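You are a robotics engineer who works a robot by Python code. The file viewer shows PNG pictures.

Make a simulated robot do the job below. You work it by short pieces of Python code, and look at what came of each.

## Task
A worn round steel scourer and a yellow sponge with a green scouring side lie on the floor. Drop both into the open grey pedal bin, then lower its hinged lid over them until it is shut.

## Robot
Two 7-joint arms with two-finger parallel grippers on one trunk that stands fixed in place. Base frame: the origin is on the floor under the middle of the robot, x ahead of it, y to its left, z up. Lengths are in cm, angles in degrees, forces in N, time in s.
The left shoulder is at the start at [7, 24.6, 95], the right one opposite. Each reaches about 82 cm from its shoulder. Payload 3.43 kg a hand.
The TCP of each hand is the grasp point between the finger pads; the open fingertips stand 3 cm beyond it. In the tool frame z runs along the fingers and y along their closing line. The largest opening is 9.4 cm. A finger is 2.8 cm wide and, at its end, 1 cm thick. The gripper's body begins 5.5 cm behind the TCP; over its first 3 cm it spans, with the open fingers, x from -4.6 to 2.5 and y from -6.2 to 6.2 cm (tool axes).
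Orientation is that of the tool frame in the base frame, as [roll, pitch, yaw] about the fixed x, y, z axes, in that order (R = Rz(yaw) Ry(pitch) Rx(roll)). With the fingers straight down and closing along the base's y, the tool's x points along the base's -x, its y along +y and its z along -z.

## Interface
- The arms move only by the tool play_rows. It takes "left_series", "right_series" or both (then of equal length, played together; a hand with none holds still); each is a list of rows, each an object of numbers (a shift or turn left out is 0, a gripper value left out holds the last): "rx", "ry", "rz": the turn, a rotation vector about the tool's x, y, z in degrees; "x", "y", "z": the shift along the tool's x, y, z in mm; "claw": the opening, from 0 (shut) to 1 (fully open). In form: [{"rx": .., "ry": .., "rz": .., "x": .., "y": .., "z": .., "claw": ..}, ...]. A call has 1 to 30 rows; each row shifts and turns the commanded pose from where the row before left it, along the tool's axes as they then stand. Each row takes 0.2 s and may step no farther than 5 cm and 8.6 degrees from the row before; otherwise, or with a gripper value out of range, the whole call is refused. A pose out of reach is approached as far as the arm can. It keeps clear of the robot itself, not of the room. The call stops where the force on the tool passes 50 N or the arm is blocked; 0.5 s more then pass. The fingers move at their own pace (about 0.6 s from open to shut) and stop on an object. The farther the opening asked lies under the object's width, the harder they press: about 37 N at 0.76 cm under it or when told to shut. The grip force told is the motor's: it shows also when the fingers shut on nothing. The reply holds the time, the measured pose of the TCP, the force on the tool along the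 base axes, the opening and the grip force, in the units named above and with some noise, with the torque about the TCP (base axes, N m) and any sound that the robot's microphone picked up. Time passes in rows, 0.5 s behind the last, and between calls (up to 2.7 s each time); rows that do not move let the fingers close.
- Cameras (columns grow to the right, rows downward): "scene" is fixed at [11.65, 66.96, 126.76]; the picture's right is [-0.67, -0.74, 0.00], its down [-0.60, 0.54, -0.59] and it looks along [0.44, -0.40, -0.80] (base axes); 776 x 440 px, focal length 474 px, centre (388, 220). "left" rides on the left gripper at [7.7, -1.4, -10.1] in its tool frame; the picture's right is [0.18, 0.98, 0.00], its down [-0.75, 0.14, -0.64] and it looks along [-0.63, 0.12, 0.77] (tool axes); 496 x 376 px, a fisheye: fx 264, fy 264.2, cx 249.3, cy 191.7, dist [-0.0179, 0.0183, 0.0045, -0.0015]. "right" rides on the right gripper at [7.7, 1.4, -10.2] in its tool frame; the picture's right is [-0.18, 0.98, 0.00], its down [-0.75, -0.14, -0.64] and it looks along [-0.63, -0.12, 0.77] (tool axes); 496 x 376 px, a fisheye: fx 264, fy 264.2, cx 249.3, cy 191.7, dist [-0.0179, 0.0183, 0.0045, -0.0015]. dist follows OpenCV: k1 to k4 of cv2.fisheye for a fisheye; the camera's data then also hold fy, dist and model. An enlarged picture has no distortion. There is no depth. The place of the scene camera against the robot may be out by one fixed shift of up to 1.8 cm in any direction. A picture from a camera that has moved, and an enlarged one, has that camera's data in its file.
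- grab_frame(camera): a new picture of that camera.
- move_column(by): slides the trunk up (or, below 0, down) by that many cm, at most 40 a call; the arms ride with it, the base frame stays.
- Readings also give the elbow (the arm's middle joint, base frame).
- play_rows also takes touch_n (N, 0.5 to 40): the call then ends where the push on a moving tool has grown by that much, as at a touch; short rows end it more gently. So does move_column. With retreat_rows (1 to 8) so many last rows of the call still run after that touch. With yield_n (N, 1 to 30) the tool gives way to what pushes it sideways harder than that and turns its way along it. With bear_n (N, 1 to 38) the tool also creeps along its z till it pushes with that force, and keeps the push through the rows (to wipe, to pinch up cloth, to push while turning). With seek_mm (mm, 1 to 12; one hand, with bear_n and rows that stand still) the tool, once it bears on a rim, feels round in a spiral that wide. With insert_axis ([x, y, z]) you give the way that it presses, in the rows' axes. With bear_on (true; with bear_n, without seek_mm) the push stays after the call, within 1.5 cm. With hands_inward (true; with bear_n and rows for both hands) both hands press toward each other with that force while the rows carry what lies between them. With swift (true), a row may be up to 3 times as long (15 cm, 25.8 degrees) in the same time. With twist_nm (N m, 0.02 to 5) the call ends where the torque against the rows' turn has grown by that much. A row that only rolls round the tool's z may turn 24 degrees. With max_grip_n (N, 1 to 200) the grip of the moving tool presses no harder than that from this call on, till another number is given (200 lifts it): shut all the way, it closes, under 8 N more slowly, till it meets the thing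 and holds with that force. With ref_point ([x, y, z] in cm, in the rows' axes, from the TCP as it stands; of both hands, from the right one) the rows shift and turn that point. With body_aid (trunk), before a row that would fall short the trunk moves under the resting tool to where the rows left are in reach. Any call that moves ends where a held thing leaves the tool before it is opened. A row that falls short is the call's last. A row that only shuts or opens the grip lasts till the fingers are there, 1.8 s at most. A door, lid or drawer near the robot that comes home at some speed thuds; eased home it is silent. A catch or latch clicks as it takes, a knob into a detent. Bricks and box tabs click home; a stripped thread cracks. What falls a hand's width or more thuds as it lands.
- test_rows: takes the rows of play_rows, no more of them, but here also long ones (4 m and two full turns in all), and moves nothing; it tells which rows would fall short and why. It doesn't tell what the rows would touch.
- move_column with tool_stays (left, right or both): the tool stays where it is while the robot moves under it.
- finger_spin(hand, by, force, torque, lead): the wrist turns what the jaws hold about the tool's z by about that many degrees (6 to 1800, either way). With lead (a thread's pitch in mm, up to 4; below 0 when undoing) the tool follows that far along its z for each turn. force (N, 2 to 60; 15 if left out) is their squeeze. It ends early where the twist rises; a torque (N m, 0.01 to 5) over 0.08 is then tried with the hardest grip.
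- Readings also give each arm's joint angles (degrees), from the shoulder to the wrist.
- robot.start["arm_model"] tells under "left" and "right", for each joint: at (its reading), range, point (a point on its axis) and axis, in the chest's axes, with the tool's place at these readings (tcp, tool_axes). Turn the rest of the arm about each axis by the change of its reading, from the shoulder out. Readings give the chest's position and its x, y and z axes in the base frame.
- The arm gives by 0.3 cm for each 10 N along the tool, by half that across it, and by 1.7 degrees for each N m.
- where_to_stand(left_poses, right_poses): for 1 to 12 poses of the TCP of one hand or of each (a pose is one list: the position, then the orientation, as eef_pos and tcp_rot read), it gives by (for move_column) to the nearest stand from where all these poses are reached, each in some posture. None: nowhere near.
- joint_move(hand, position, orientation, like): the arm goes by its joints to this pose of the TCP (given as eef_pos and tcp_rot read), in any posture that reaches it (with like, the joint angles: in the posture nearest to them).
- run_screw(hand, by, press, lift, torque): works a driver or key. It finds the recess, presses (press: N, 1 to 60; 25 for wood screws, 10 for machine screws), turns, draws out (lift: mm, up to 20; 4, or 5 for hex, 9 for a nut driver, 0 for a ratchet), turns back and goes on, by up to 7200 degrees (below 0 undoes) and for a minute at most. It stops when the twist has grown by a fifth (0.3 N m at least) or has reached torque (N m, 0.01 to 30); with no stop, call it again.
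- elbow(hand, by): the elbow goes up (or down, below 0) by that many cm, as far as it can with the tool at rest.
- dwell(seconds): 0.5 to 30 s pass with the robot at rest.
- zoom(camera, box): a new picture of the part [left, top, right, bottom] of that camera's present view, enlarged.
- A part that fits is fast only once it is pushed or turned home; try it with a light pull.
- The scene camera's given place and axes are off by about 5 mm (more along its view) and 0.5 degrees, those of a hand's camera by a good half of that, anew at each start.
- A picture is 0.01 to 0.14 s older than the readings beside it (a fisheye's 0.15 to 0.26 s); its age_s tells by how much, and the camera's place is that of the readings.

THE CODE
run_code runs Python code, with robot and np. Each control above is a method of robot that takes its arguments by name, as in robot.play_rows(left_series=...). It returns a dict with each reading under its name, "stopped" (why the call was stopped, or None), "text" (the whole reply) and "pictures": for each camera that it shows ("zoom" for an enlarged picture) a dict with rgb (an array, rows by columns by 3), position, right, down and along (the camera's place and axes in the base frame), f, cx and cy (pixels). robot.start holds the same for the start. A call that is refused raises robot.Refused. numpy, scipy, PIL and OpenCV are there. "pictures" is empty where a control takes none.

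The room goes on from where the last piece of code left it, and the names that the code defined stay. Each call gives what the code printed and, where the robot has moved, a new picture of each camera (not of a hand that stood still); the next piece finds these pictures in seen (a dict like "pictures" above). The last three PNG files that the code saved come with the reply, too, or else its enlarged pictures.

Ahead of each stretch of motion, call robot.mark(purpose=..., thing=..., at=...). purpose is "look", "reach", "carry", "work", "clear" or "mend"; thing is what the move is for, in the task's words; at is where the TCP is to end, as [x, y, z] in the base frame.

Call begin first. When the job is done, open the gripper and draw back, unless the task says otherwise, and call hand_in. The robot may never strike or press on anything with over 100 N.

Request:
begin()

```text
The code runs in /workdir/runs/start0.
time: 0.0
left_eef_pos: [38.57, 41.69, 88.02]
left_tcp_rot: [180.0, 0.0, -180.0]
left_force: [0.4, -0.2, 0.8]
left_wrist_torque: [-0.02, -0.02, -0.02]
left_grip_width: 9.39
left_gripper_force: 0.0
left_joint angles: [169.6, -3.7, -32.2, 116.9, 28.5, -66.4, -18.9]
left_elbow: [14.93, 24.47, 123.15]
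right_eef_pos: [58.54, 2.91, 89.71]
right_tcp_rot: [179.9, 0.1, -180.0]
right_force: [-0.3, -0.7, -1.2]
right_wrist_torque: [0.03, -0.03, 0.03]
right_grip_width: 9.43
right_gripper_force: 0.1
right_joint angles: [116.4, -6.1, 64.1, 44.4, 92.5, 110.5, -171.3]
right_elbow: [33.37, -18.91, 106.54]
trunk travel left (down, up): [-53.0, 31.0]
chest position: [0.05, -0.04, 95.08]
chest axes: [[1.0, 0.0, -0.0001], [0.0, 1.0, -0.0001], [0.0001, 0.0001, 1.0]]
at 0 s; pictures: scene, right, left
```

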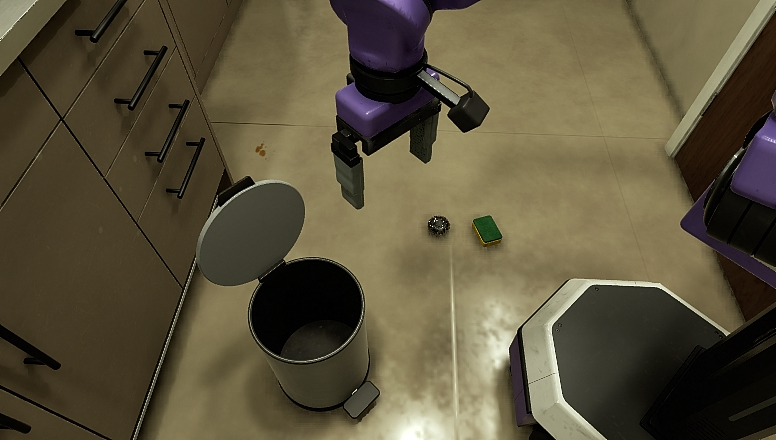

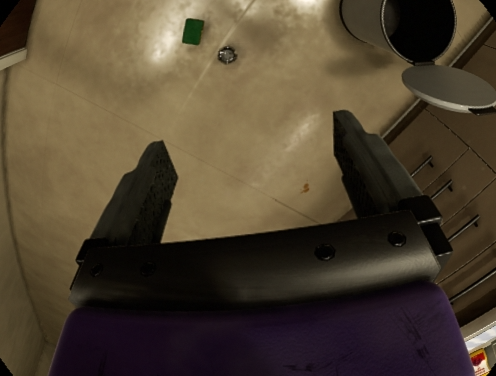

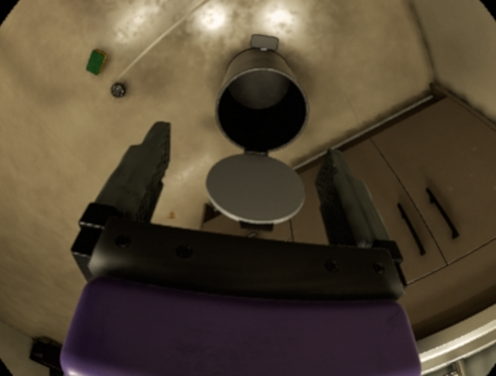

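```python
import json
s=robot.start
print(s.keys())
for k,p in s['pictures'].items():
    print(k,{a:b for a,b in p.items() if a!='rgb'})
print(s['arm_model'])
z1=robot.zoom(camera='scene',box=[170,150,410,430])
z2=robot.zoom(camera='scene',box=[415,195,515,265])
z3=robot.zoom(camera='left',box=[180,20,340,250])
for z in (z1,z2,z3):
    print({a:(b if a!='rgb' else b.shape) for a,b in z['pictures']['zoom'].items()})
```

```text
dict_keys(['stopped', 'text', 'time', 'left_eef_pos', 'left_tcp_rot', 'left_force', 'left_wrist_torque', 'left_grip_width', 'left_gripper_force', 'left_joint angles', 'left_elbow', 'right_eef_pos', 'right_tcp_rot', 'right_force', 'right_wrist_torque', 'right_grip_width', 'right_gripper_force', 'right_joint angles', 'right_elbow', 'trunk travel left (down, up)', 'chest position', 'chest axes', 'pictures', 'arm_model'])
scene {'position': array([ 11.65,  66.96, 126.76]), 'right': array([-0.6677, -0.7444,  0.    ]), 'down': array([-0.599 ,  0.5372, -0.5939]), 'along': array([ 0.4421, -0.3965, -0.8046]), 'f': 473.5, 'cx': 388.0, 'cy': 220.0, 'age_s': 0.111}
right {'position': array([50.84,  4.37, 99.95]), 'right': array([ 1.832e-01,  9.831e-01, -4.000e-04]), 'down': array([ 0.753, -0.14 ,  0.643]), 'along': array([ 0.632 , -0.118 , -0.7659]), 'f': 264.0, 'cx': 249.3, 'cy': 191.7, 'fy': 264.2, 'dist': array([-0.0179,  0.0183,  0.0045, -0.0015]), 'model': 'fisheye', 'age_s': 0.223}
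left {'position': array([30.96, 40.2 , 97.99]), 'right': array([-1.841e-01,  9.829e-01,  1.000e-04]), 'down': array([0.7537, 0.1411, 0.6419]), 'along': array([ 0.6309,  0.1183, -0.7668]), 'f': 264.0, 'cx': 249.3, 'cy': 191.7, 'fy': 264.2, 'dist': array([-0.0179,  0.0183,  0.0045, -0.0015]), 'model': 'fisheye', 'age_s': 0.207}
{'left': {'at': [169.6, -3.73, -32.17, 116.93, 28.5, -66.39, -18.94], 'range': [[-66.0, 170.0], [-23.0, 147.0], [-147.0, 147.0], [2.0, 144.0], [-164.0, 164.0], [-164.0, 164.0], [-172.0, 172.0]], 'point': [[6.99, 17.69, 0.01], [6.99, 24.62, 0.01], [8.55, 24.05, 8.54], [14.69, 24.3, 28.08], [23.42, 30.23, 24.63], [38.58, 41.67, 12.11], [38.58, 41.68, 6.61]], 'axis': [[0.0, -1.0, -0.0001], [-0.9836, 0.0, 0.1804], [-0.18, 0.0652, -0.9815], [-0.5137, 0.8447, 0.1503], [-0.6664, -0.5032, 0.5502], [0.2809, -0.8191, 0.5002], [-0.0004, -0.0001, 1.0]], 'slides': [False, False, False, False, False, False, False], 'tcp': [38.59, 41.68, -6.89], 'tool_axes': [[-1.0, 0.0001, -0.0004], [0.0001, 1.0, 0.0001], [0.0004, 0.0001, -1.0]]}, 'right': {'at': [116.42, -6.07, 64.1, 44.4, 92.48, 110.5, -171.26], 'range': [[-66.0, 170.0], [-23.0, 147.0], [-147.0, 147.0], [2.0, 144.0], [-164.0, 164.0], [-164.0, 164.0], [-172.0, 172.0]], 'point': [[6.99, -17.72, 0.01], [6.99, -24.64, 0.0], [14.72, -23.72, 3.85], [33.09, -18.93, 11.53], [42.34, -13.1, 13.51], [58.55, 2.86, 13.8], [58.55, 2.86, 8.3]], 'axis': [[0.0, -1.0, -0.0001], [0.445, 0.0001, -0.8955], [0.8905, 0.1057, 0.4425], [-0.4417, 0.4343, 0.7851], [0.7127, 0.7014, 0.0129], [-0.1316, 0.8561, -0.4999], [0.0002, 0.0004, -1.0]], 'slides': [False, False, False, False, False, False, False], 'tcp': [58.55, 2.86, -5.2], 'tool_axes': [[-1.0, -0.0001, -0.0002], [-0.0001, 1.0, 0.0004], [0.0002, 0.0004, -1.0]]}}
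{'position': array([ 11.65,  66.96, 126.76]), 'right': array([-0.6677, -0.7444,  0.    ]), 'down': array([-0.599 ,  0.5372, -0.5939]), 'along': array([ 0.4421, -0.3965, -0.8046]), 'f': 744.1, 'cx': 542.0, 'cy': 110.0, 'age_s': 0.111, 'rgb': (440, 776, 3)}
{'position': array([ 11.65,  66.96, 126.76]), 'right': array([-0.6677, -0.7444,  0.    ]), 'down': array([-0.599 ,  0.5372, -0.5939]), 'along': array([ 0.4421, -0.3965, -0.8046]), 'f': 2976.4, 'cx': -96.0, 'cy': 157.1, 'age_s': 0.111, 'rgb': (440, 776, 3)}
{'position': array([30.96, 40.2 , 97.99]), 'right': array([-1.841e-01,  9.829e-01,  1.000e-04]), 'down': array([0.7537, 0.1411, 0.6419]), 'along': array([ 0.6309,  0.1183, -0.7668]), 'f': 477.7, 'cx': 222.2, 'cy': 383.7, 'age_s': 0.207, 'rgb': (496, 496, 3)}
at 0 s; pictures: 002_zoom.png, 003_zoom.png, 004_zoom.png
```

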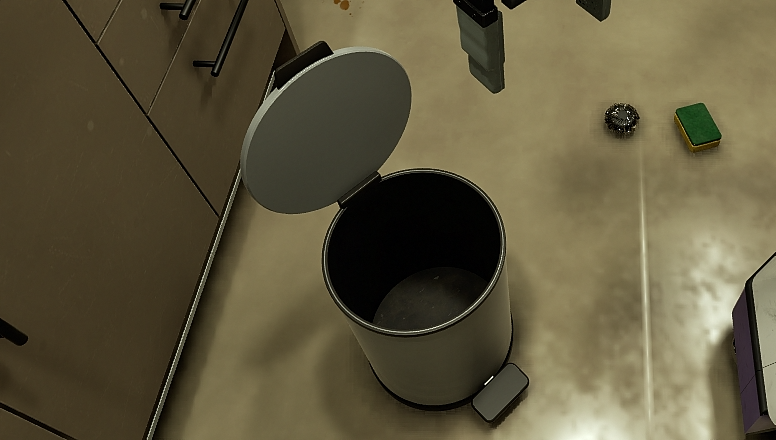

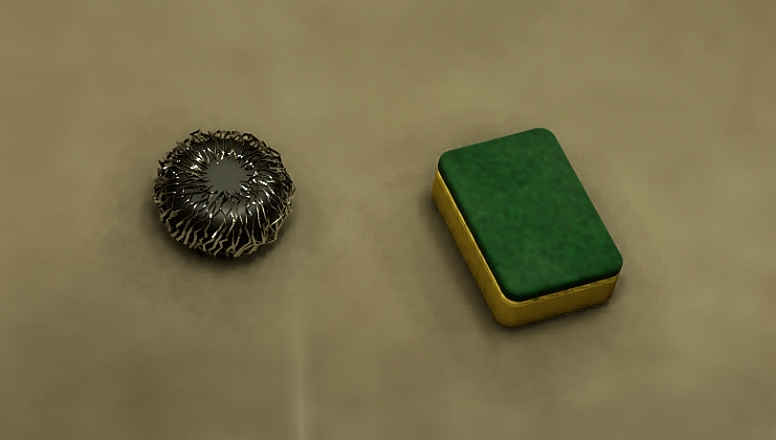

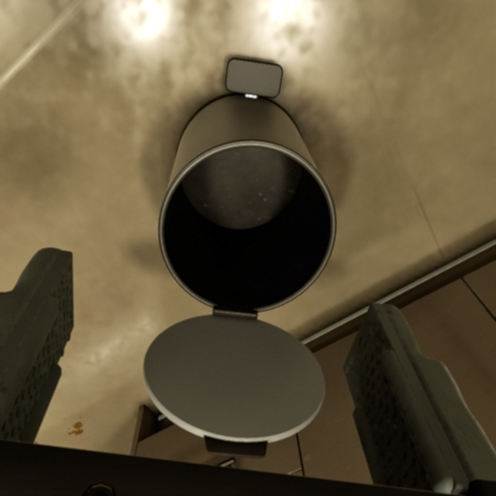

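```python
import cv2
from PIL import Image
from scipy.spatial.transform import Rotation as Rot
def ray(p,u,v):
    if p.get('model')=='fisheye':
        K=np.array([[p['f'],0,p['cx']],[0,p['fy'],p['cy']],[0,0,1]])
        x,y=cv2.fisheye.undistortPoints(np.array([[[u,v]]],float),K,np.array(p['dist'],float))[0,0]
    else:
        x=(u-p['cx'])/p['f'];y=(v-p['cy'])/p['f']
    d=np.array(p['along'])+x*np.array(p['right'])+y*np.array(p['down'])
    return np.array(p['position'],float),d/np.linalg.norm(d)
def onz(p,u,v,z):
    o,d=ray(p,u,v);return o+d*(z-o[2])/d[2]
def tri(*obs):
    A=np.zeros((3,3));b=np.zeros(3);rs=[]
    for p,u,v in obs:
        o,d=ray(p,u,v);M=np.eye(3)-np.outer(d,d);A+=M;b+=M@o;rs.append((o,M))
    X=np.linalg.solve(A,b)
    return X.round(2),[round(float(np.linalg.norm(M@(X-o))),2) for o,M in rs]
def proj(p,X):
    X=np.atleast_2d(X)-np.array(p['position'])
    c=np.stack([X@p['right'],X@p['down'],X@p['along']],1)
    if p.get('model')=='fisheye':
        r=np.hypot(c[:,0],c[:,1]);th=np.arctan2(r,c[:,2]);k=p['dist']
        td=th*(1+k[0]*th**2+k[1]*th**4+k[2]*th**6+k[3]*th**8)
        return np.stack([p['cx']+p['f']*td*c[:,0]/r,p['cy']+p['fy']*td*c[:,1]/r],1)
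    return np.stack([p['cx']+p['f']*c[:,0]/c[:,2],p['cy']+p['f']*c[:,1]/c[:,2]],1)
def Z(cam,box):
    return robot.zoom(camera=cam,box=box)['pictures']['zoom']
S0=robot.start['pictures']
zs=z2['pictures']['zoom'];zb=z1['pictures']['zoom'];zl=z3['pictures']['zoom']
print('scourer',tri((zs,224,191),(S0['right'],228,55),(S0['left'],118.5,90)))
print('sponge',tri((zs,530,213),(S0['right'],193,32),(S0['left'],95,62)))
for uv in [(434,155),(548,124),(628,268),(510,303)]:
    print(onz(zs,*uv,3))
print(onz(zs,153,195,1.5),onz(zs,296,190,1.5))
za=Z('scene',[185,165,325,295])
zc=Z('left',[195,135,315,245])
zr=Z('right',[370,0,496,126])
```

```text
scourer (array([67.41, -6.27,  1.42]), [0.68, 0.62, 0.31])
sponge (array([ 55.59, -16.49,   2.29]), [0.67, 0.54, 0.24])
[ 61.45480292 -14.51738028   3.        ]
[ 58.84221867 -20.43848999   3.        ]
[ 50.17721366 -16.50543058   3.        ]
[ 52.73836681 -10.48765864   3.        ]
[70.04374234 -2.74198755  1.5       ] [65.31725069 -8.48980824  1.5       ]
at 0 s; pictures: 005_zoom.png, 006_zoom.png, 007_zoom.png
```

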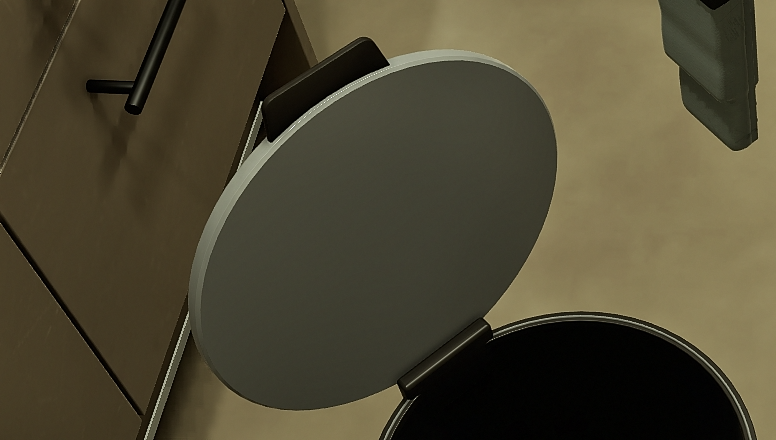

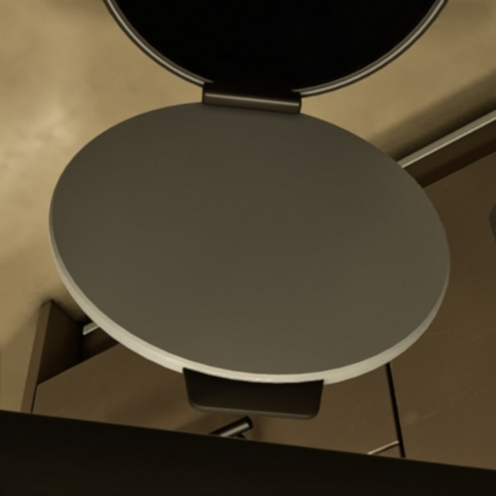

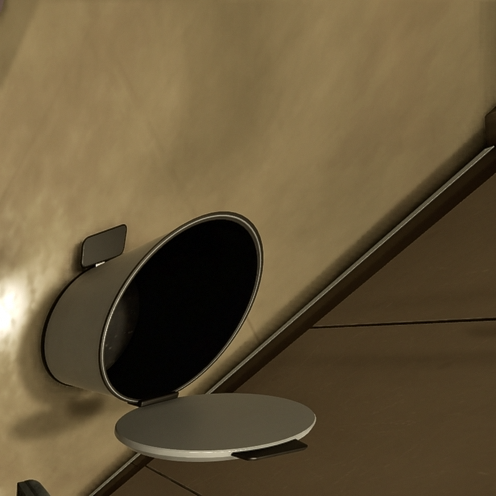

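```python
print('hinge R(-y)',tri((za,487,324),(zc,203,95),(zr,138,403)))
print('hinge L(+y)',tri((za,402,389),(zc,301,102),(zr,178,394)))
print('tab -y',tri((za,368,37),(zc,190,408),(zr,247,460)))
print('tab +y',tri((za,262,100),(zc,318,417),(zr,308,447)))
print('tab base -y',tri((za,389,65),(zc,183,369),(zr,231,454)))
print('tab base +y',tri((za,271,141),(zc,324,380),(zr,297,440)))
print('pedal',tri((zb,500,392),(zl,254,77),(zr,104,245)))
from scipy.optimize import least_squares
rim=[(zb,u,v) for u,v in [(322,260),(414,168),(506,240),(407,336),(340,310),(480,305),(470,184)]]+[(zl,u,v) for u,v in [(159,230),(249,140),(337,228),(186,164),(312,166),(310,286),(186,289)]]+[(zr,u,v) for u,v in [(222,211),(264,255),(99,355),(123,284),(222,354),(165,237)]]
def res(x):
    out=[]
    for p,u,v in rim:
        P=onz(p,u,v,x[2]);out.append(np.hypot(*(P[:2]-x[:2]))-x[3])
    return out
r=least_squares(res,[58,45,30,12]);print(r.x,np.round(r.fun,2))
lid=[(za,u,v) for u,v in [(557,160),(470,60),(201,320),(295,410),(235,210),(330,104),(520,275),(530,90)]]+[(zc,u,v) for u,v in [(51,215),(450,265),(255,375),(100,133),(400,170),(120,325),(400,342)]]+[(zr,u,v) for u,v in [(115,428),(316,417),(230,393),(190,450)]]
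def res2(x):
    c=x[:3];n=np.array([np.cos(x[3])*np.cos(x[4]),np.sin(x[3])*np.cos(x[4]),np.sin(x[4])]);out=[]
    for p,u,v in lid:
        o,d=ray(p,u,v);P=o+d*((c-o)@n)/(d@n);out.append((np.linalg.norm(P-c)-x[5]))
    return out
r2=least_squares(res2,[72,52,43,0.2,0,12]);print(r2.x[:3],np.degrees(r2.x[3:5]),r2.x[5],np.round(r2.fun,2))
print('base corners',[onz(S0['scene'],*uv,z).round(1) for uv,z in [((509,347),20),((515,425),3),((572,279),30),((518,332),30),((660,283),30)]])
print('cabinet',[onz(S0['scene'],*uv,z).round(1) for uv,z in [((135,438),0),((195,262),0),((232,178),0)]])
```

```text
hinge R(-y) (array([68.61, 46.36, 35.07]), [0.76, 0.53, 0.67])
hinge L(+y) (array([68.01, 53.32, 35.45]), [0.75, 0.73, 0.4])
tab -y (array([71.69, 46.63, 61.32]), [0.63, 0.56, 0.39])
tab +y (array([71.06, 53.28, 61.68]), [0.73, 0.65, 0.39])
tab base -y (array([71.35, 46.16, 59.03]), [0.58, 0.6, 0.29])
tab base +y (array([70.7 , 53.81, 59.32]), [0.61, 0.76, 0.33])
pedal (array([41.37, 48.26,  4.15]), [0.83, 0.71, 0.7])
[56.57696111 49.15928753 34.09227863 12.46948199] [ 0.59  0.2  -0.63 -0.01  0.53 -0.39 -0.78  0.33 -0.25 -0.76  0.32 -0.76
 -0.64  0.07  0.68  0.61 -0.01  0.45 -0.06  0.52]
[69.37326333 49.95480572 47.77596473] [ 3.58553818 -4.57811994] 12.126899047360558 [-0.77  0.05  0.84  0.3   0.58  0.56 -0.63 -0.51  0.69 -0.71 -0.27  0.69
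 -0.94  0.08 -0.76  0.69  0.15  0.55 -0.58]
base corners [array([23.9, 17.9, 20. ]), array([12.1, 24.6,  3. ]), array([23.5, -1.2, 30. ]), array([23.6, 18.5, 30. ]), array([  9.3, -15.5,  30. ])]
cabinet [array([73.2, 96.2,  0. ]), array([109.4,  60.2,   0. ]), array([132.2,  33.4,  -0. ])]
at 0 s; pictures: none, as the robot has not moved
```

```python
cams={'s':[zb,zs,za,S0['scene']],'l':[zl,zc,S0['left']],'r':[zr,S0['right']]}
def which(p):
    for k,v in cams.items():
        if any(p is q for q in v):return k
def adj(p,x):
    R=Rot.from_rotvec(np.radians(x[3:6])).as_matrix();q=dict(p)
    q['position']=np.array(p['position'])+x[:3]
    for k in('right','down','along'):q[k]=R@np.array(p[k])
    return q
pts={'h-':[(za,487,324),(zc,203,95),(zr,138,403)],'h+':[(za,402,389),(zc,301,102),(zr,178,394)],
't-':[(za,368,37),(zc,190,408),(zr,247,460)],'t+':[(za,262,100),(zc,318,417),(zr,308,447)],
'tb-':[(za,389,65),(zc,183,369),(zr,231,454)],'tb+':[(za,271,141),(zc,324,380),(zr,297,440)],
'ped':[(zb,500,392),(zl,254,77),(zr,104,245)],'sc':[(zs,224,191),(S0['right'],228,55),(S0['left'],118.5,90)],
'sp':[(zs,530,213),(S0['right'],193,32),(S0['left'],95,62)],'stain':[(S0['scene'],261,150),(S0['right'],306,188),(zl,77,429)]}
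def A(p,x):
    i='slr'.index(which(p));return adj(p,x[6*i:6*i+6])
def resall(x):
    out=list(x[0:3]/1.1*.15)+list(x[3:6]/.4*.15)+list(x[6:9]/.25*.15)+list(x[9:12]/.25*.15)+list(x[12:15]/.25*.15)+list(x[15:18]/.25*.15)
    for k,obs in pts.items():
        rs=[ray(A(p,x),u,v) for p,u,v in obs];Ms=[np.eye(3)-np.outer(d,d) for o,d in rs]
        X=np.linalg.solve(sum(Ms),sum(M@o for M,(o,d) in zip(Ms,rs)))
        for M,(o,d) in zip(Ms,rs):out+=list(M@(X-o))
    y=x[18:22]
    for p,u,v in rim:
        P=onz(A(p,x),u,v,y[2]);out.append(np.hypot(*(P[:2]-y[:2]))-y[3])
    y=x[22:28];c=y[:3];n=np.array([np.cos(y[3])*np.cos(y[4]),np.sin(y[3])*np.cos(y[4]),np.sin(y[4])])
    for p,u,v in lid:
        o,d=ray(A(p,x),u,v);P=o+d*((c-o)@n)/(d@n);out.append((np.linalg.norm(P-c)-y[5])*abs(d@n)**.5)
    return out
rb=least_squares(resall,np.r_[np.zeros(18),r.x,r2.x]);xb=rb.x
np.set_printoptions(suppress=True,precision=2)
print(xb[:18].reshape(3,6),xb[18:22],xb[22:25],np.degrees(xb[25:27]),xb[27],np.abs(rb.fun).max())
P={k:tri(*[(A(p,xb),u,v) for p,u,v in obs]) for k,obs in pts.items()}
for k in P:print(k,P[k])
zsA=A(zs,xb)
print([onz(zsA,*uv,3) for uv in [(434,155),(548,124),(628,268),(510,303)]])
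print(onz(zsA,153,195,1.5),onz(zsA,296,190,1.5),onz(zsA,226,175,3))
for h in(2,2.5,3,3.5,4):print(h,onz(zsA,512,299,h),onz(zsA,506,328,0))
```

```text
[[ 0.06 -1.02 -0.55 -0.23  0.1  -0.05]
 [-0.26 -0.09  0.38 -0.05  0.01 -0.03]
 [ 0.26  0.14 -0.35 -0.31 -0.17 -0.18]] [56.46 48.45 34.36 12.32] [69.56 49.14 47.34] [ 3.17 -4.  ] 12.235619085140407 0.28831461211912135
h- (array([68.53, 45.63, 35.21]), [0.09, 0.16, 0.24])
h+ (array([67.94, 52.56, 35.55]), [0.04, 0.16, 0.12])
t- (array([71.54, 45.92, 61.4 ]), [0.02, 0.08, 0.1])
t+ (array([70.93, 52.55, 61.72]), [0.18, 0.13, 0.06])
tb- (array([71.21, 45.46, 59.12]), [0.06, 0.01, 0.07])
tb+ (array([70.57, 53.07, 59.36]), [0.03, 0.15, 0.18])
ped (array([41.44, 47.51,  4.21]), [0.04, 0.06, 0.03])
sc (array([67.31, -6.89,  1.68]), [0.01, 0.05, 0.06])
sp (array([ 55.53, -17.11,   2.44]), [0.05, 0.06, 0.11])
stain (array([137.06,  16.49,  -0.65]), [0.04, 0.03, 0.04])
[array([ 61.11, -15.85,   3.  ]), array([ 58.51, -21.78,   3.  ]), array([ 49.86, -17.84,   3.  ]), array([ 52.42, -11.83,   3.  ])]
[69.65 -4.09  1.5 ] [64.95 -9.83  1.5 ] [67.36 -6.93  3.  ]
2 [ 52.84 -12.71   2.  ] [ 52.53 -12.41   0.  ]
2.5 [ 52.67 -12.4    2.5 ] [ 52.53 -12.41   0.  ]
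3 [ 52.51 -12.08   3.  ] [ 52.53 -12.41   0.  ]
3.5 [ 52.34 -11.76   3.5 ] [ 52.53 -12.41   0.  ]
4 [ 52.18 -11.45   4.  ] [ 52.53 -12.41   0.  ]
at 0 s; pictures: none, as the robot has not moved
```

```python
def Rlean(az,lean,roll=0):
    R0=np.diag([-1.,1,-1])
    return Rot.from_euler('z',az,degrees=True).as_matrix()@Rot.from_euler('y',-lean,degrees=True).as_matrix()@R0@Rot.from_euler('z',roll,degrees=True).as_matrix()
def pose(p,R):return [float(v) for v in p]+[float(v) for v in Rot.from_matrix(R).as_euler('xyz',degrees=True)]
print(Rlean(0,30))
for name,p,az in [('sponge',[55.6,-17,3.3],-25),('scourer',[67,-6.7,3.2],-27)]:
  for roll in(0,180):
    for lean in(0,10,15,20,25,30,35,40,45,50):
        R=Rlean(az,lean,roll);pp=np.array(p)-R[:,2]*np.array([1,1,0])*1.5
        o=robot.where_to_stand(left_poses=[pose(pp,R)])
        o2=robot.where_to_stand(right_poses=[pose(pp,R)])
        print(name,roll,lean,'L',o['text'][:100].replace('\n',' '),'| R',o2['text'][:60].replace('\n',' '))
for lean in(60,80,90):
    print(robot.where_to_stand(right_poses=[pose([53,43,42],Rlean(55,lean))])['text'])
```

```text
[[-0.87  0.    0.5 ]
 [ 0.    1.    0.  ]
 [-0.5   0.   -0.87]]
sponge 0 0 L by: None | R by: -50.0
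sponge 0 10 L by: None | R by: -50.0
sponge 0 15 L by: None | R by: -50.0
sponge 0 20 L by: None | R by: -50.0
sponge 0 25 L by: None | R by: -50.0
sponge 0 30 L by: None | R by: -50.0
sponge 0 35 L by: -50.0 | R by: -50.0
sponge 0 40 L by: -50.0 | R by: -50.0
sponge 0 45 L by: -50.0 | R by: -50.0
sponge 0 50 L by: -50.0 | R by: -50.0
sponge 180 0 L by: None | R by: -50.0
sponge 180 10 L by: None | R by: -50.0
sponge 180 15 L by: None | R by: -50.0
sponge 180 20 L by: None | R by: -50.0
sponge 180 25 L by: None | R by: -50.0
sponge 180 30 L by: None | R by: -50.0
sponge 180 35 L by: -50.0 | R by: -50.0
sponge 180 40 L by: -50.0 | R by: -50.0
sponge 180 45 L by: -50.0 | R by: -50.0
sponge 180 50 L by: -50.0 | R by: -50.0
scourer 0 0 L by: None | R by: None
scourer 0 10 L by: None | R by: None
scourer 0 15 L by: None | R by: None
scourer 0 20 L by: None | R by: None
scourer 0 25 L by: None | R by: None
scourer 0 30 L by: None | R by: None
scourer 0 35 L by: None | R by: None
scourer 0 40 L by: None | R by: None
scourer 0 45 L by: None | R by: None
scourer 0 50 L by: None | R by: None
scourer 180 0 L by: None | R by: None
scourer 180 10 L by: None | R by: None
scourer 180 15 L by: None | R by: None
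scourer 180 20 L by: None | R by: None
scourer 180 25 L by: None | R by: None
scourer 180 30 L by: None | R by: None
scourer 180 35 L by: None | R by: None
scourer 180 40 L by: None | R by: None
scourer 180 45 L by: None | R by: None
scourer 180 50 L by: None | R by: None
by: None
by: None
solution.py:74: UserWarning: Gimbal lock detected. Setting third angle to zero since it is not possible to uniquely determine all angles.
by: None
at 0 s; pictures: scene
```

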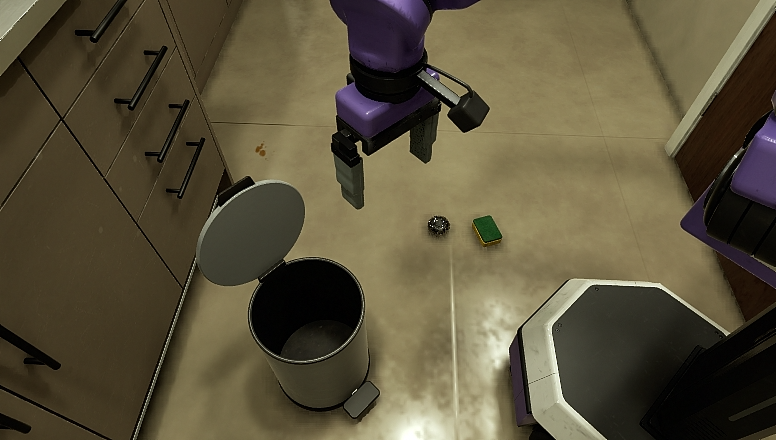

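```python
AM=robot.start['arm_model']
def fk(h,q):
    m=AM[h];T=np.eye(4);ps=[]
    for i in range(7):
        a=np.array(m['axis'][i]);a/=np.linalg.norm(a);p=np.array(m['point'][i])
        ps.append(T[:3,:3]@p+T[:3,3])
        R=Rot.from_rotvec(a*np.radians(q[i]-m['at'][i])).as_matrix()
        M=np.eye(4);M[:3,:3]=R;M[:3,3]=p-R@p;T=T@M
    return T[:3,:3]@np.array(m['tcp'])+T[:3,3],T[:3,:3]@np.array(m['tool_axes']).T,np.array(ps)
def cur(o,h):return np.array(o[h+'_eef_pos'],float),Rot.from_euler('xyz',o[h+'_tcp_rot'],degrees=True).as_matrix()
def row(p0,R0,p1,R1,claw=None):
    d=R0.T@(np.array(p1)-p0)*10;w=Rot.from_matrix(R0.T@R1).as_rotvec(degrees=True)
    r=dict(x=float(d[0]),y=float(d[1]),z=float(d[2]),rx=float(w[0]),ry=float(w[1]),rz=float(w[2]))
    if claw is not None:r['claw']=float(claw)
    return r
def rows(p0,R0,ps):
    out=[]
    for e in ps:
        out.append(row(p0,R0,e[0],e[1],e[2] if len(e)>2 else None));p0,R0=np.array(e[0],float),e[1]
    return out
last=robot.start
pl,Rl=cur(last,'left');pr,Rr=cur(last,'right')
up=np.array([0,0,53.])
for name,p,az in [('scourer',[67.3,-6.9,3.0],-27),('sponge',[55.6,-17,3.0],-25)]:
  for roll in(0,179):
    for lean in(15,20,25,30,35,40,45,50):
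        R=Rlean(az,lean,roll);pp=np.array(p)-R[:,2]*np.array([1,1,0])*1.5+up
        L=rows(pl,Rl,[(np.array([42,25,80.]),Rlean(az/2,lean/2,roll/2)),(pp-R[:,2]*8,R),(pp,R)])
        Rr_=rows(pr,Rr,[([48,-25,90],Rr),([40,-42,90],Rr),([40,-42,90],Rr)])
        o=robot.test_rows(left_series=L,right_series=Rr_)
        print(name,roll,lean,o['text'][:420].replace('\n',' '))
```

```text
reach) right hand would fall short: row 2, 3 (row 2: joint 7 at its end (1 is at the shoulder); short by 17.1 cm and 1.0 degrees; another posture of the arm reaches the last pose; wi
scourer 179 45 left hand would fall short: row 1, 2, 3 (row 1: the arm would meet the robot's body; short by 10.8 cm and 59.0 degrees; another posture of the arm reaches the last pose; with body_aid the robot looks for a place from which the rows are in reach) right hand would fall short: row 2, 3 (row 2: joint 7 at its end (1 is at the shoulder); short by 17.1 cm and 1.0 degrees; another posture of the arm reaches the last pose; w
scourer 179 50 left hand would fall short: row 1, 2, 3 (row 1: the arm would meet the robot's body; short by 11.4 cm and 64.0 degrees; another posture of the arm reaches the last pose; with body_aid the robot looks for a place from which the rows are in reach) right hand would fall short: row 2, 3 (row 2: joint 7 at its end (1 is at the shoulder); short by 17.1 cm and 1.0 degrees; another posture of the arm reaches the last pose; w
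sponge 0 15 left hand would fall short: row 2, 3 (row 2: the arm would meet the robot's body; short by 25.0 cm and 8.0 degrees; the last pose is in reach with the trunk moved by -5.0 cm; with body_aid the robot looks for a place from which the rows are in reach) right hand would fall short: row 2, 3 (row 2: joint 7 at its end (1 is at the shoulder); short by 16.9 cm and 0.0 degrees; another posture of the arm reaches the last po
sponge 0 20 left hand would fall short: row 2 (row 2: the arm would meet the robot's body; short by 26.6 cm and 9.0 degrees; another posture of the arm reaches the last pose; with body_aid the robot looks for a place from which the rows are in reach) right hand would fall short: row 2, 3 (row 2: joint 7 at its end (1 is at the shoulder); short by 16.9 cm and 0.0 degrees; another posture of the arm reaches the last pose; with bod
sponge 0 25 left hand would fall short: row 2 (row 2: the arm would meet the robot's body; short by 28.1 cm and 11.0 degrees; another posture of the arm reaches the last pose; with body_aid the robot looks for a place from which the rows are in reach) right hand would fall short: row 2, 3 (row 2: joint 7 at its end (1 is at the shoulder); short by 16.9 cm and 0.0 degrees; another posture of the arm reaches the last pose; with bo
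sponge 0 30 left hand would fall short: row 2 (row 2: the arm would meet the robot's body; short by 28.2 cm and 13.0 degrees; another posture of the arm reaches the last pose; with body_aid the robot looks for a place from which the rows are in reach) right hand would fall short: row 2, 3 (row 2: joint 7 at its end (1 is at the shoulder); short by 16.9 cm and 0.0 degrees; another posture of the arm reaches the last pose; with bo
sponge 0 35 left hand would fall short: row 1, 2, 3 (row 1: the arm would meet the robot's body; short by 3.2 cm and 4.0 degrees; another posture of the arm reaches the last pose; with body_aid the robot looks for a place from which the rows are in reach) right hand would fall short: row 2, 3 (row 2: joint 7 at its end (1 is at the shoulder); short by 16.9 cm and 0.0 degrees; another posture of the arm reaches the last pose; wit
sponge 0 40 left hand would fall short: row 1, 2, 3 (row 1: the arm would meet the robot's body; short by 5.8 cm and 7.0 degrees; another posture of the arm reaches the last pose; with body_aid the robot looks for a place from which the rows are in reach) right hand would fall short: row 2, 3 (row 2: joint 7 at its end (1 is at the shoulder); short by 16.9 cm and 0.0 degrees; another posture of the arm reaches the last pose; wit
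sponge 0 45 left hand would fall short: row 1, 2, 3 (row 1: the arm would meet the robot's body; short by 7.0 cm and 10.0 degrees; another posture of the arm reaches the last pose; with body_aid the robot looks for a place from which the rows are in reach) right hand would fall short: row 2, 3 (row 2: joint 7 at its end (1 is at the shoulder); short by 16.9 cm and 0.0 degrees; another posture of the arm reaches the last pose; wi
sponge 0 50 left hand would fall short: row 1, 2, 3 (row 1: the arm would meet the robot's body; short by 7.8 cm and 11.0 degrees; another posture of the arm reaches the last pose; with body_aid the robot looks for a place from which the rows are in reach) right hand would fall short: row 2, 3 (row 2: joint 7 at its end (1 is at the shoulder); short by 16.9 cm and 0.0 degrees; another posture of the arm reaches the last pose; wi
sponge 179 15 left hand would fall short: row 3 (row 3: the arm would meet the robot's body; short by 2.9 cm and 0.0 degrees; the last pose is in reach with the trunk moved by -5.0 cm; with body_aid the robot looks for a place from which the rows are in reach) right hand would fall short: row 2, 3 (row 2: joint 7 at its end (1 is at the shoulder); short by 17.2 cm and 0.0 degrees; another posture of the arm reaches the last pose; 
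sponge 179 20 left hand would fall short: row 2 (row 2: the arm would meet the robot's body; short by 26.0 cm and 59.0 degrees; another posture of the arm reaches the last pose; with body_aid the robot looks for a place from which the rows are in reach) right hand would fall short: row 2, 3 (row 2: joint 7 at its end (1 is at the shoulder); short by 17.2 cm and 0.0 degrees; another posture of the arm reaches the last pose; with bo
sponge 179 25 left hand would fall short: row 2 (row 2: the arm would meet the robot's body; short by 28.3 cm and 65.0 degrees; another posture of the arm reaches the last pose; with body_aid the robot looks for a place from which the rows are in reach) right hand would fall short: row 2, 3 (row 2: joint 7 at its end (1 is at the shoulder); short by 17.2 cm and 0.0 degrees; another posture of the arm reaches the last pose; with bo
sponge 179 30 left hand would fall short: row 1, 2, 3 (row 1: the arm would meet the robot's body; short by 6.3 cm and 35.0 degrees; another posture of the arm reaches the last pose; with body_aid the robot looks for a place from which the rows are in reach) right hand would fall short: row 2, 3 (row 2: joint 7 at its end (1 is at the shoulder); short by 17.2 cm and 0.0 degrees; another posture of the arm reaches the last pose; wi
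sponge 179 35 left hand would fall short: row 1, 2, 3 (row 1: the arm would meet the robot's body; short by 8.6 cm and 47.0 degrees; another posture of the arm reaches the last pose; with body_aid the robot looks for a place from which the rows are in reach) right hand would fall short: row 2, 3 (row 2: joint 7 at its end (1 is at the shoulder); short by 17.2 cm and 0.0 degrees; another posture of the arm reaches the last pose; wi
sponge 179 40 left hand would fall short: row 1, 2, 3 (row 1: the arm would meet the robot's body; short by 9.9 cm and 54.0 degrees; another posture of the arm reaches the last pose; with body_aid the robot looks for a place from which the rows are in reach) right hand would fall short: row 2, 3 (row 2: joint 7 at its end (1 is at the shoulder); short by 17.1 cm and 1.0 degrees; another posture of the arm reaches the last pose; wi
sponge 179 45 left hand would fall short: row 1, 2, 3 (row 1: the arm would meet the robot's body; short by 10.8 cm and 59.0 degrees; another posture of the arm reaches the last pose; with body_aid the robot looks for a place from which the rows are in reach) right hand would fall short: row 2, 3 (row 2: joint 7 at its end (1 is at the shoulder); short by 17.1 cm and 1.0 degrees; another posture of the arm reaches the last pose; w
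sponge 179 50 left hand would fall short: row 1, 2, 3 (row 1: the arm would meet the robot's body; short by 11.5 cm and 64.0 degrees; another posture of the arm reaches the last pose; with body_aid the robot looks for a place from which the rows are in reach) right hand would fall short: row 2, 3 (row 2: joint 7 at its end (1 is at the shoulder); short by 17.1 cm and 1.0 degrees; another posture of the arm reaches the last pose; w
at 0 s; pictures: scene
```

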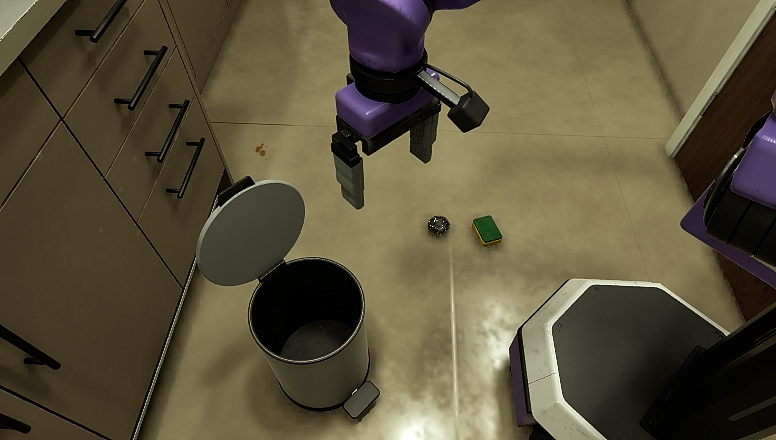

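```python
def short(o):
    return o['text'].replace('\n',' ').replace('; with body_aid the robot looks for a place from which the rows are in reach','').replace(' hand would fall short','')[:330]
for az in(-30,-50,-70):
  for tgt in([55,-40,90],[45,-42,90]):
    o=robot.test_rows(right_series=rows(pr,Rr,[(tgt,Rlean(az,0))]));print(az,tgt,short(o))
RP=([50,-42,90],Rlean(-60,0))
for name,p,az in [('scourer',[67.3,-6.9,3.0],-27),('sponge',[55.6,-17,3.0],-25)]:
  for roll in(0,):
    for lean in(20,25,30,35,40,45,50):
        R=Rlean(az,lean,roll);pp=np.array(p)-R[:,2]*np.array([1,1,0])*1.5+up
        L=rows(pl,Rl,[(np.array([55,25,80.]),Rlean(az/2,lean/2,roll/2)),(pp+[-2,1,8],R),(pp,R)])
        Rr_=rows(pr,Rr,[RP]*3)
        o=robot.test_rows(left_series=L,right_series=Rr_)
        print(name,roll,lean,short(o))
```

```text
-30 [55, -40, 90] every row is in reach
-30 [45, -42, 90] every row is in reach
-50 [55, -40, 90] every row is in reach
-50 [45, -42, 90] every row is in reach
-70 [55, -40, 90] every row is in reach
-70 [45, -42, 90] every row is in reach
scourer 0 20 left: row 3 (row 3: the arm would meet the robot's body; short by 3.5 cm and 0.0 degrees; no clear posture reaches the last pose from here)
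scourer 0 25 left: row 3 (row 3: joint 2 at its end (1 is at the shoulder); short by 1.1 cm and 0.0 degrees; the last pose is in reach with the trunk moved by -5.0 cm)
scourer 0 30 left: row 2 (row 2: the arm would meet the robot's body; short by 6.6 cm and 4.0 degrees; another posture of the arm reaches the last pose)
scourer 0 35 left: row 2 (row 2: the arm would meet the robot's body; short by 12.0 cm and 8.0 degrees; another posture of the arm reaches the last pose)
scourer 0 40 left: row 2 (row 2: the arm would meet the robot's body; short by 7.3 cm and 5.0 degrees; another posture of the arm reaches the last pose)
scourer 0 45 every row is in reach
scourer 0 50 every row is in reach
sponge 0 20 left: row 2 (row 2: the arm would meet the robot's body; short by 24.3 cm and 9.0 degrees; another posture of the arm reaches the last pose)
sponge 0 25 left: row 2 (row 2: the arm would meet the robot's body; short by 27.6 cm and 11.0 degrees; another posture of the arm reaches the last pose)
sponge 0 30 left: row 2 (row 2: the arm would meet the robot's body; short by 28.1 cm and 13.0 degrees; another posture of the arm reaches the last pose)
sponge 0 35 left: row 2 (row 2: the arm would meet the robot's body; short by 30.0 cm and 14.0 degrees; another posture of the arm reaches the last pose)
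sponge 0 40 left: row 2 (row 2: the arm would meet the robot's body; short by 26.5 cm and 14.0 degrees; another posture of the arm reaches the last pose)
sponge 0 45 every row is in reach
sponge 0 50 every row is in reach
at 0 s; pictures: scene
```

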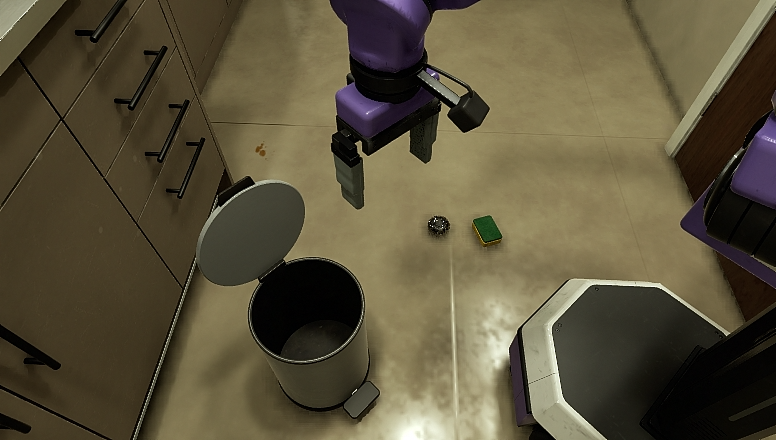

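```python
def ik(h,p,R,chestz,swivel=None,q0=None):
    m=AM[h];lo,hi=np.array(m['range']).T;q0=np.clip(np.array(q0 if q0 is not None else m['at'],float),lo+.1,hi-.1)
    p=np.array(p,float)-[0,0,chestz]
    def f(q):
        t,Rq,ps=fk(h,q);out=list(t-p)+list(Rot.from_matrix(R.T@Rq).as_rotvec()*20)
        if swivel is not None:out.append((sw(ps)-swivel)*.02)
        return out+list((q-q0)*1e-4)
    r=least_squares(f,q0,bounds=(lo,hi));return r.x,np.linalg.norm(r.fun[:6])
def sw(ps):
    a=ps[5]-ps[1];a/=np.linalg.norm(a);e=ps[3]-ps[1];u=np.array([0,0,1.])-a*a[2];u/=np.linalg.norm(u);l=np.cross(u,a)
    return np.degrees(np.arctan2(e@l,e@u))
print('start swivel',sw(fk('left',AM['left']['at'])[2]))
for name,p,R in [('sc',[66.6,-6.5,3.6],Rlean(-27,35)),('sp',[55,-16.7,3.6],Rlean(-25,35)),('mid',[55,20,42],Rlean(0,35)),('bin',[55,47.5,42],Rlean(25,35))]:
    q=None
    for s_ in(0,20,40,60,90,120):
        q,e=ik('left',p,R,42.1,s_,q);ps=fk('left',q)[2]
        print(name,s_,q.round(0),round(e,2),'elbow',(ps[3]+[0,0,42.1]).round(0),round(sw(ps)))
zg=Z('scene',[310,50,510,220])
zh=Z('scene',[480,130,776,440])
```

```text
start swivel -9.139144382054528
sc 0 [  88.  -23.   11.   39.  147.   18. -168.] 0.02 elbow [33. 13. 38.] 13
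sc 20 [  87.  -21.   18.   39.  134.   20. -162.] 0.0 elbow [34. 14. 38.] 20
sc 40 [  84.  -14.   35.   39.  104.   26. -153.] 0.0 elbow [34. 16. 37.] 40
sc 60 [  79.   -9.   53.   39.   81.   33. -152.] 0.0 elbow [34. 18. 35.] 60
sc 90 [  69.   -5.   80.   39.   53.   43. -159.] 0.0 elbow [34. 19. 32.] 90
sc 120 [  59.   -6.  107.   39.   28.   52. -170.] 0.0 elbow [32. 19. 28.] 120
sp 0 [  90.  -23.   39.   58.   65.   36. -108.] 0.11 elbow [33. 12. 40.] 44
sp 20 [  90.  -23.   39.   57.   65.   37. -108.] 0.06 elbow [33. 12. 40.] 44
sp 40 [  90.  -23.   40.   57.   65.   37. -109.] 0.01 elbow [33. 12. 40.] 44
sp 60 [  83.  -17.   51.   57.   53.   44. -115.] 0.0 elbow [34. 14. 37.] 60
sp 90 [  70.  -10.   74.   57.   30.   57. -130.] 0.0 elbow [33. 17. 32.] 90
sp 120 [  54.   -9.   97.   57.    8.   67. -146.] 0.0 elbow [30. 17. 26.] 120
mid 0 [170. -23.  -8. 107.  52. -42. -13.] 1.37 elbow [15. 14. 68.] -26
mid 20 [170. -23.  -8. 107.  51. -42. -13.] 1.37 elbow [15. 14. 68.] -26
mid 40 [170. -23.  -8. 107.  51. -42. -13.] 1.37 elbow [15. 14. 68.] -26
mid 60 [170. -23.  -8. 107.  51. -42. -13.] 1.37 elbow [15. 14. 68.] -26
mid 90 [170. -23.  -8. 107.  51. -42. -13.] 1.37 elbow [15. 14. 68.] -26
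mid 120 [170. -23.  -8. 107.  51. -42. -13.] 1.37 elbow [15. 14. 68.] -26
bin 0 [166.   7. -25.  99.   9. -34.   8.] 0.0 elbow [17. 29. 69.] 0
bin 20 [170.  18. -17.  99. -18. -37.  29.] 0.02 elbow [15. 34. 68.] 15
bin 40 [170.  19. -16.  99. -19. -38.  30.] 0.09 elbow [15. 35. 68.] 16
bin 60 [170.  19. -16.  99. -20. -38.  31.] 0.17 elbow [14. 35. 68.] 17
bin 90 [170.  21. -15.  98. -22. -39.  33.] 0.31 elbow [14. 36. 68.] 18
bin 120 [170.  22. -14.  98. -24. -41.  35.] 0.47 elbow [14. 36. 68.] 20
at 0 s; pictures: 146_zoom.png, 147_zoom.png
```

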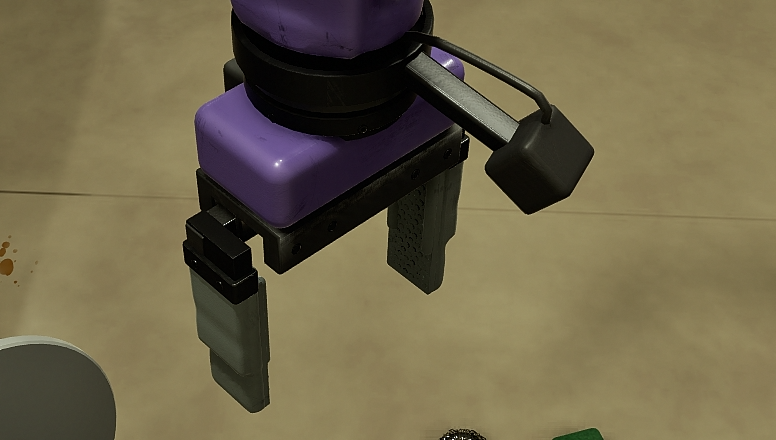

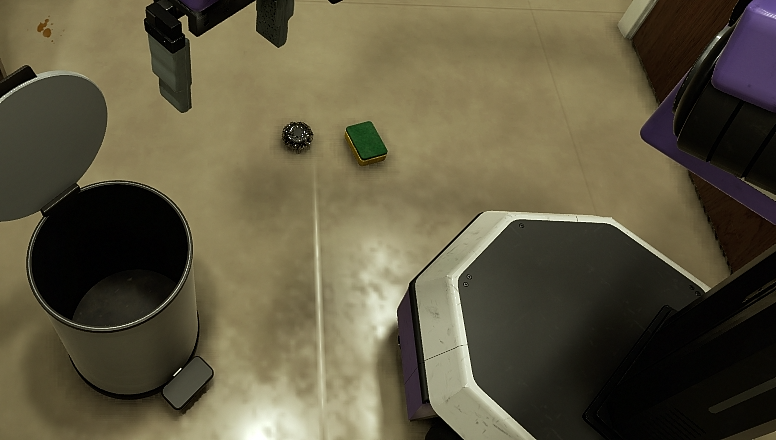

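```python
print(onz(S0['scene'],668,152,0),onz(S0['scene'],745,320,0))
RP=(np.array([52,-40,89.7]),Rlean(-40,0))
def grasp(c,az,lean,clear=0.4):
    R=Rlean(az,lean);l=np.radians(lean);d=np.array([np.cos(np.radians(az)),np.sin(np.radians(az)),0])
    p=np.array([c[0],c[1],0])-d*(3*np.sin(l)-1.4*np.cos(l));p[2]=3*np.cos(l)+1.4*np.sin(l)+clear
    return p,R
for lean in(35,40,45):
  for azs in(-15,-27,-40):
    for lm in(30,45,60):
        p1,R1=grasp([67.3,-6.9],azs,lean);p2,R2=grasp([55.6,-17],-25,lean)
        mid=(np.array([58,20,38.])+up,Rlean(-10,lm));b=(np.array([55,47,42.])+up,Rlean(15,lm))
        ps=[(np.array([53,20,27.])+up,Rlean(-13,lean*.6)),(p1+[-2,1,8]+up,R1),(p1+up,R1),(p1+[-2,1,8]+up,R1),mid,b,mid,(p2+[-2,1,8]+up,R2),(p2+up,R2),(p2+[-2,1,8]+up,R2),mid,b]
        try:
            o=robot.test_rows(left_series=rows(pl,Rl,ps),right_series=rows(pr,Rr,[RP]*len(ps)));print(lean,azs,lm,short(o)[:130])
        except robot.Refused as e:print(e)
```

```text
[ 35.14 -94.08   0.  ] [-13.95 -48.11   0.  ]
35 -15 30 left: row 2 (row 2: the arm would meet the robot's body; short by 23.8 cm and 10.0 degrees; another posture of the arm reaches the
35 -15 45 left: row 2 (row 2: the arm would meet the robot's body; short by 23.8 cm and 10.0 degrees; another posture of the arm reaches the
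35 -15 60 left: row 2 (row 2: the arm would meet the robot's body; short by 23.8 cm and 10.0 degrees; another posture of the arm reaches the
35 -27 30 left: row 2 (row 2: the arm would meet the robot's body; short by 13.7 cm and 9.0 degrees; another posture of the arm reaches the 
35 -27 45 left: row 2 (row 2: the arm would meet the robot's body; short by 13.7 cm and 9.0 degrees; another posture of the arm reaches the 
35 -27 60 left: row 2 (row 2: the arm would meet the robot's body; short by 13.7 cm and 9.0 degrees; another posture of the arm reaches the 
35 -40 30 left: row 8 (row 8: the arm would meet the robot's body; short by 28.4 cm and 10.0 degrees; another posture of the arm reaches the
35 -40 45 left: row 8 (row 8: the arm would meet the robot's body; short by 23.4 cm and 9.0 degrees; another posture of the arm reaches the 
35 -40 60 every row is in reach
40 -15 30 left: row 2 (row 2: the arm would meet the robot's body; short by 20.6 cm and 10.0 degrees; another posture of the arm reaches the
40 -15 45 left: row 2 (row 2: the arm would meet the robot's body; short by 20.6 cm and 10.0 degrees; another posture of the arm reaches the
40 -15 60 left: row 2 (row 2: the arm would meet the robot's body; short by 20.6 cm and 10.0 degrees; another posture of the arm reaches the
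40 -27 30 left: row 2 (row 2: the arm would meet the robot's body; short by 9.9 cm and 6.0 degrees; another posture of the arm reaches the l
40 -27 45 left: row 2 (row 2: the arm would meet the robot's body; short by 9.9 cm and 6.0 degrees; another posture of the arm reaches the l
40 -27 60 left: row 2 (row 2: the arm would meet the robot's body; short by 9.9 cm and 6.0 degrees; another posture of the arm reaches the l
40 -40 30 left: row 8 (row 8: the arm would meet the robot's body; short by 28.4 cm and 11.0 degrees; another posture of the arm reaches the
40 -40 45 every row is in reach
40 -40 60 every row is in reach
45 -15 30 every row is in reach
45 -15 45 every row is in reach
45 -15 60 every row is in reach
45 -27 30 left: row 8 (row 8: the arm would meet the robot's body; short by 27.3 cm and 13.0 degrees; another posture of the arm reaches the
45 -27 45 every row is in reach
45 -27 60 every row is in reach
45 -40 30 left: row 8 (row 8: the arm would meet the robot's body; short by 27.3 cm and 13.0 degrees; another posture of the arm reaches the
45 -40 45 every row is in reach
45 -40 60 every row is in reach
at 0 s; pictures: scene
```

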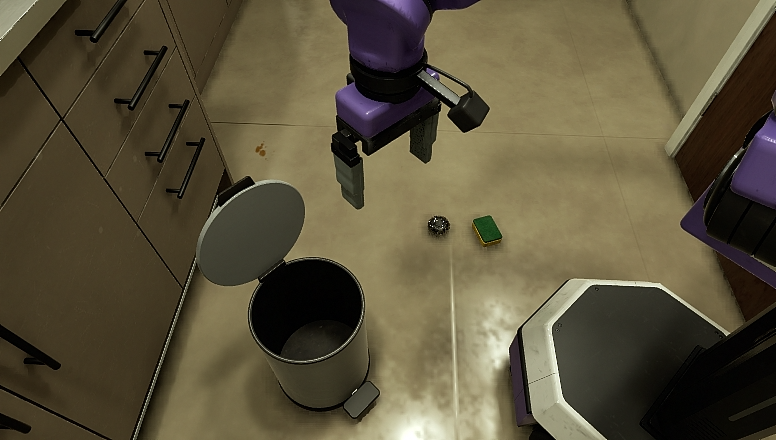

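```python
robot.mark(purpose='reach',thing='steel scourer',at=[66.6,-6.3,3.6])
last=robot.move_column(by=-40)
print(last['text'])
L1=robot.grab_frame(camera='left')['pictures']['left']
R1p=robot.grab_frame(camera='right')['pictures']['right']
```

```text
time: 5.4
left_eef_pos: [38.64, 41.74, 48.16]
left_tcp_rot: [180.0, 0.0, -180.0]
left_force: [0.5, 0.3, -0.5]
left_wrist_torque: [0.04, 0.01, -0.01]
left_grip_width: 9.39
left_gripper_force: 0.0
left_joint angles: [169.6, -3.7, -32.1, 116.8, 28.5, -66.6, -18.9]
left_elbow: [14.69, 24.25, 83.07]
right_eef_pos: [58.5, 2.99, 49.75]
right_tcp_rot: [179.9, 0.1, -180.0]
right_force: [0.7, 0.2, -0.6]
right_wrist_torque: [0.03, 0.01, 0.0]
right_grip_width: 9.43
right_gripper_force: 0.0
right_joint angles: [116.5, -6.2, 64.0, 44.3, 92.6, 110.6, -171.4]
right_elbow: [33.23, -18.98, 66.28]
trunk travel left (down, up): [-13.0, 71.0]
chest position: [-0.02, -0.05, 54.91]
chest axes: [[1.0, 0.0, -0.0002], [0.0, 1.0, -0.0001], [0.0002, 0.0001, 1.0]]
at 5 s; pictures: scene, right, left
```

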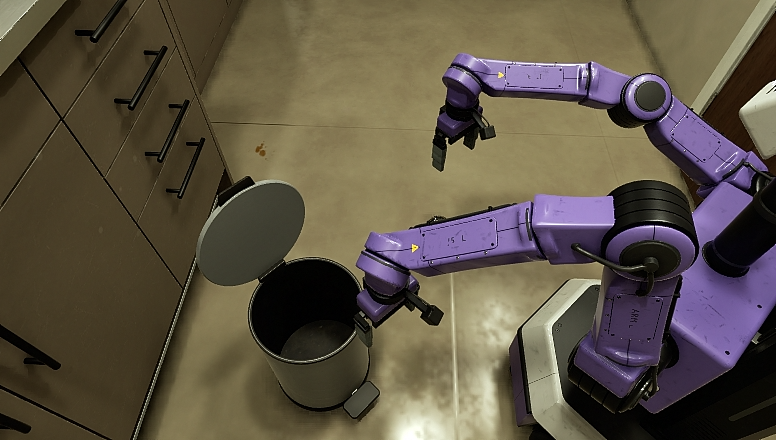

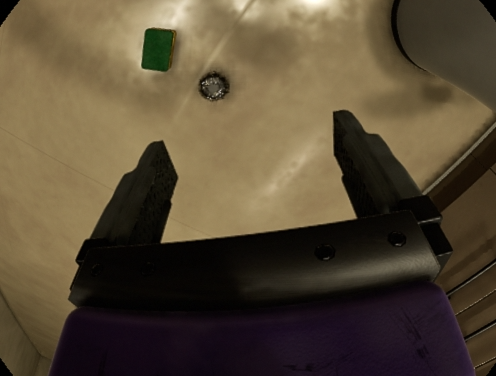

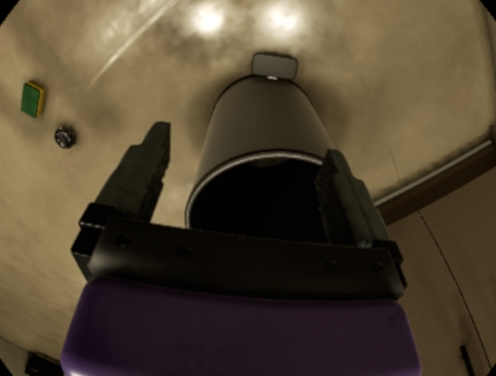

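```python
print('scourer',tri((L1,65,137),(R1p,214,86)),'sponge top',tri((L1,31,99),(R1p,157,49.5)))
print('rim front',onz(L1,272,151,34.4),onz(L1,186,215,34.4))
zr1=Z('right',[130,15,245,115]);zl1=Z('left',[10,70,95,155])
```

```text
scourer (array([67.33, -6.62,  0.91]), [0.42, 0.42]) sponge top (array([ 55.38, -16.81,   1.53]), [0.53, 0.53])
rim front [44.64 45.28 34.4 ] [55.86 36.66 34.4 ]
at 5 s; pictures: 180_zoom.png, 181_zoom.png
```

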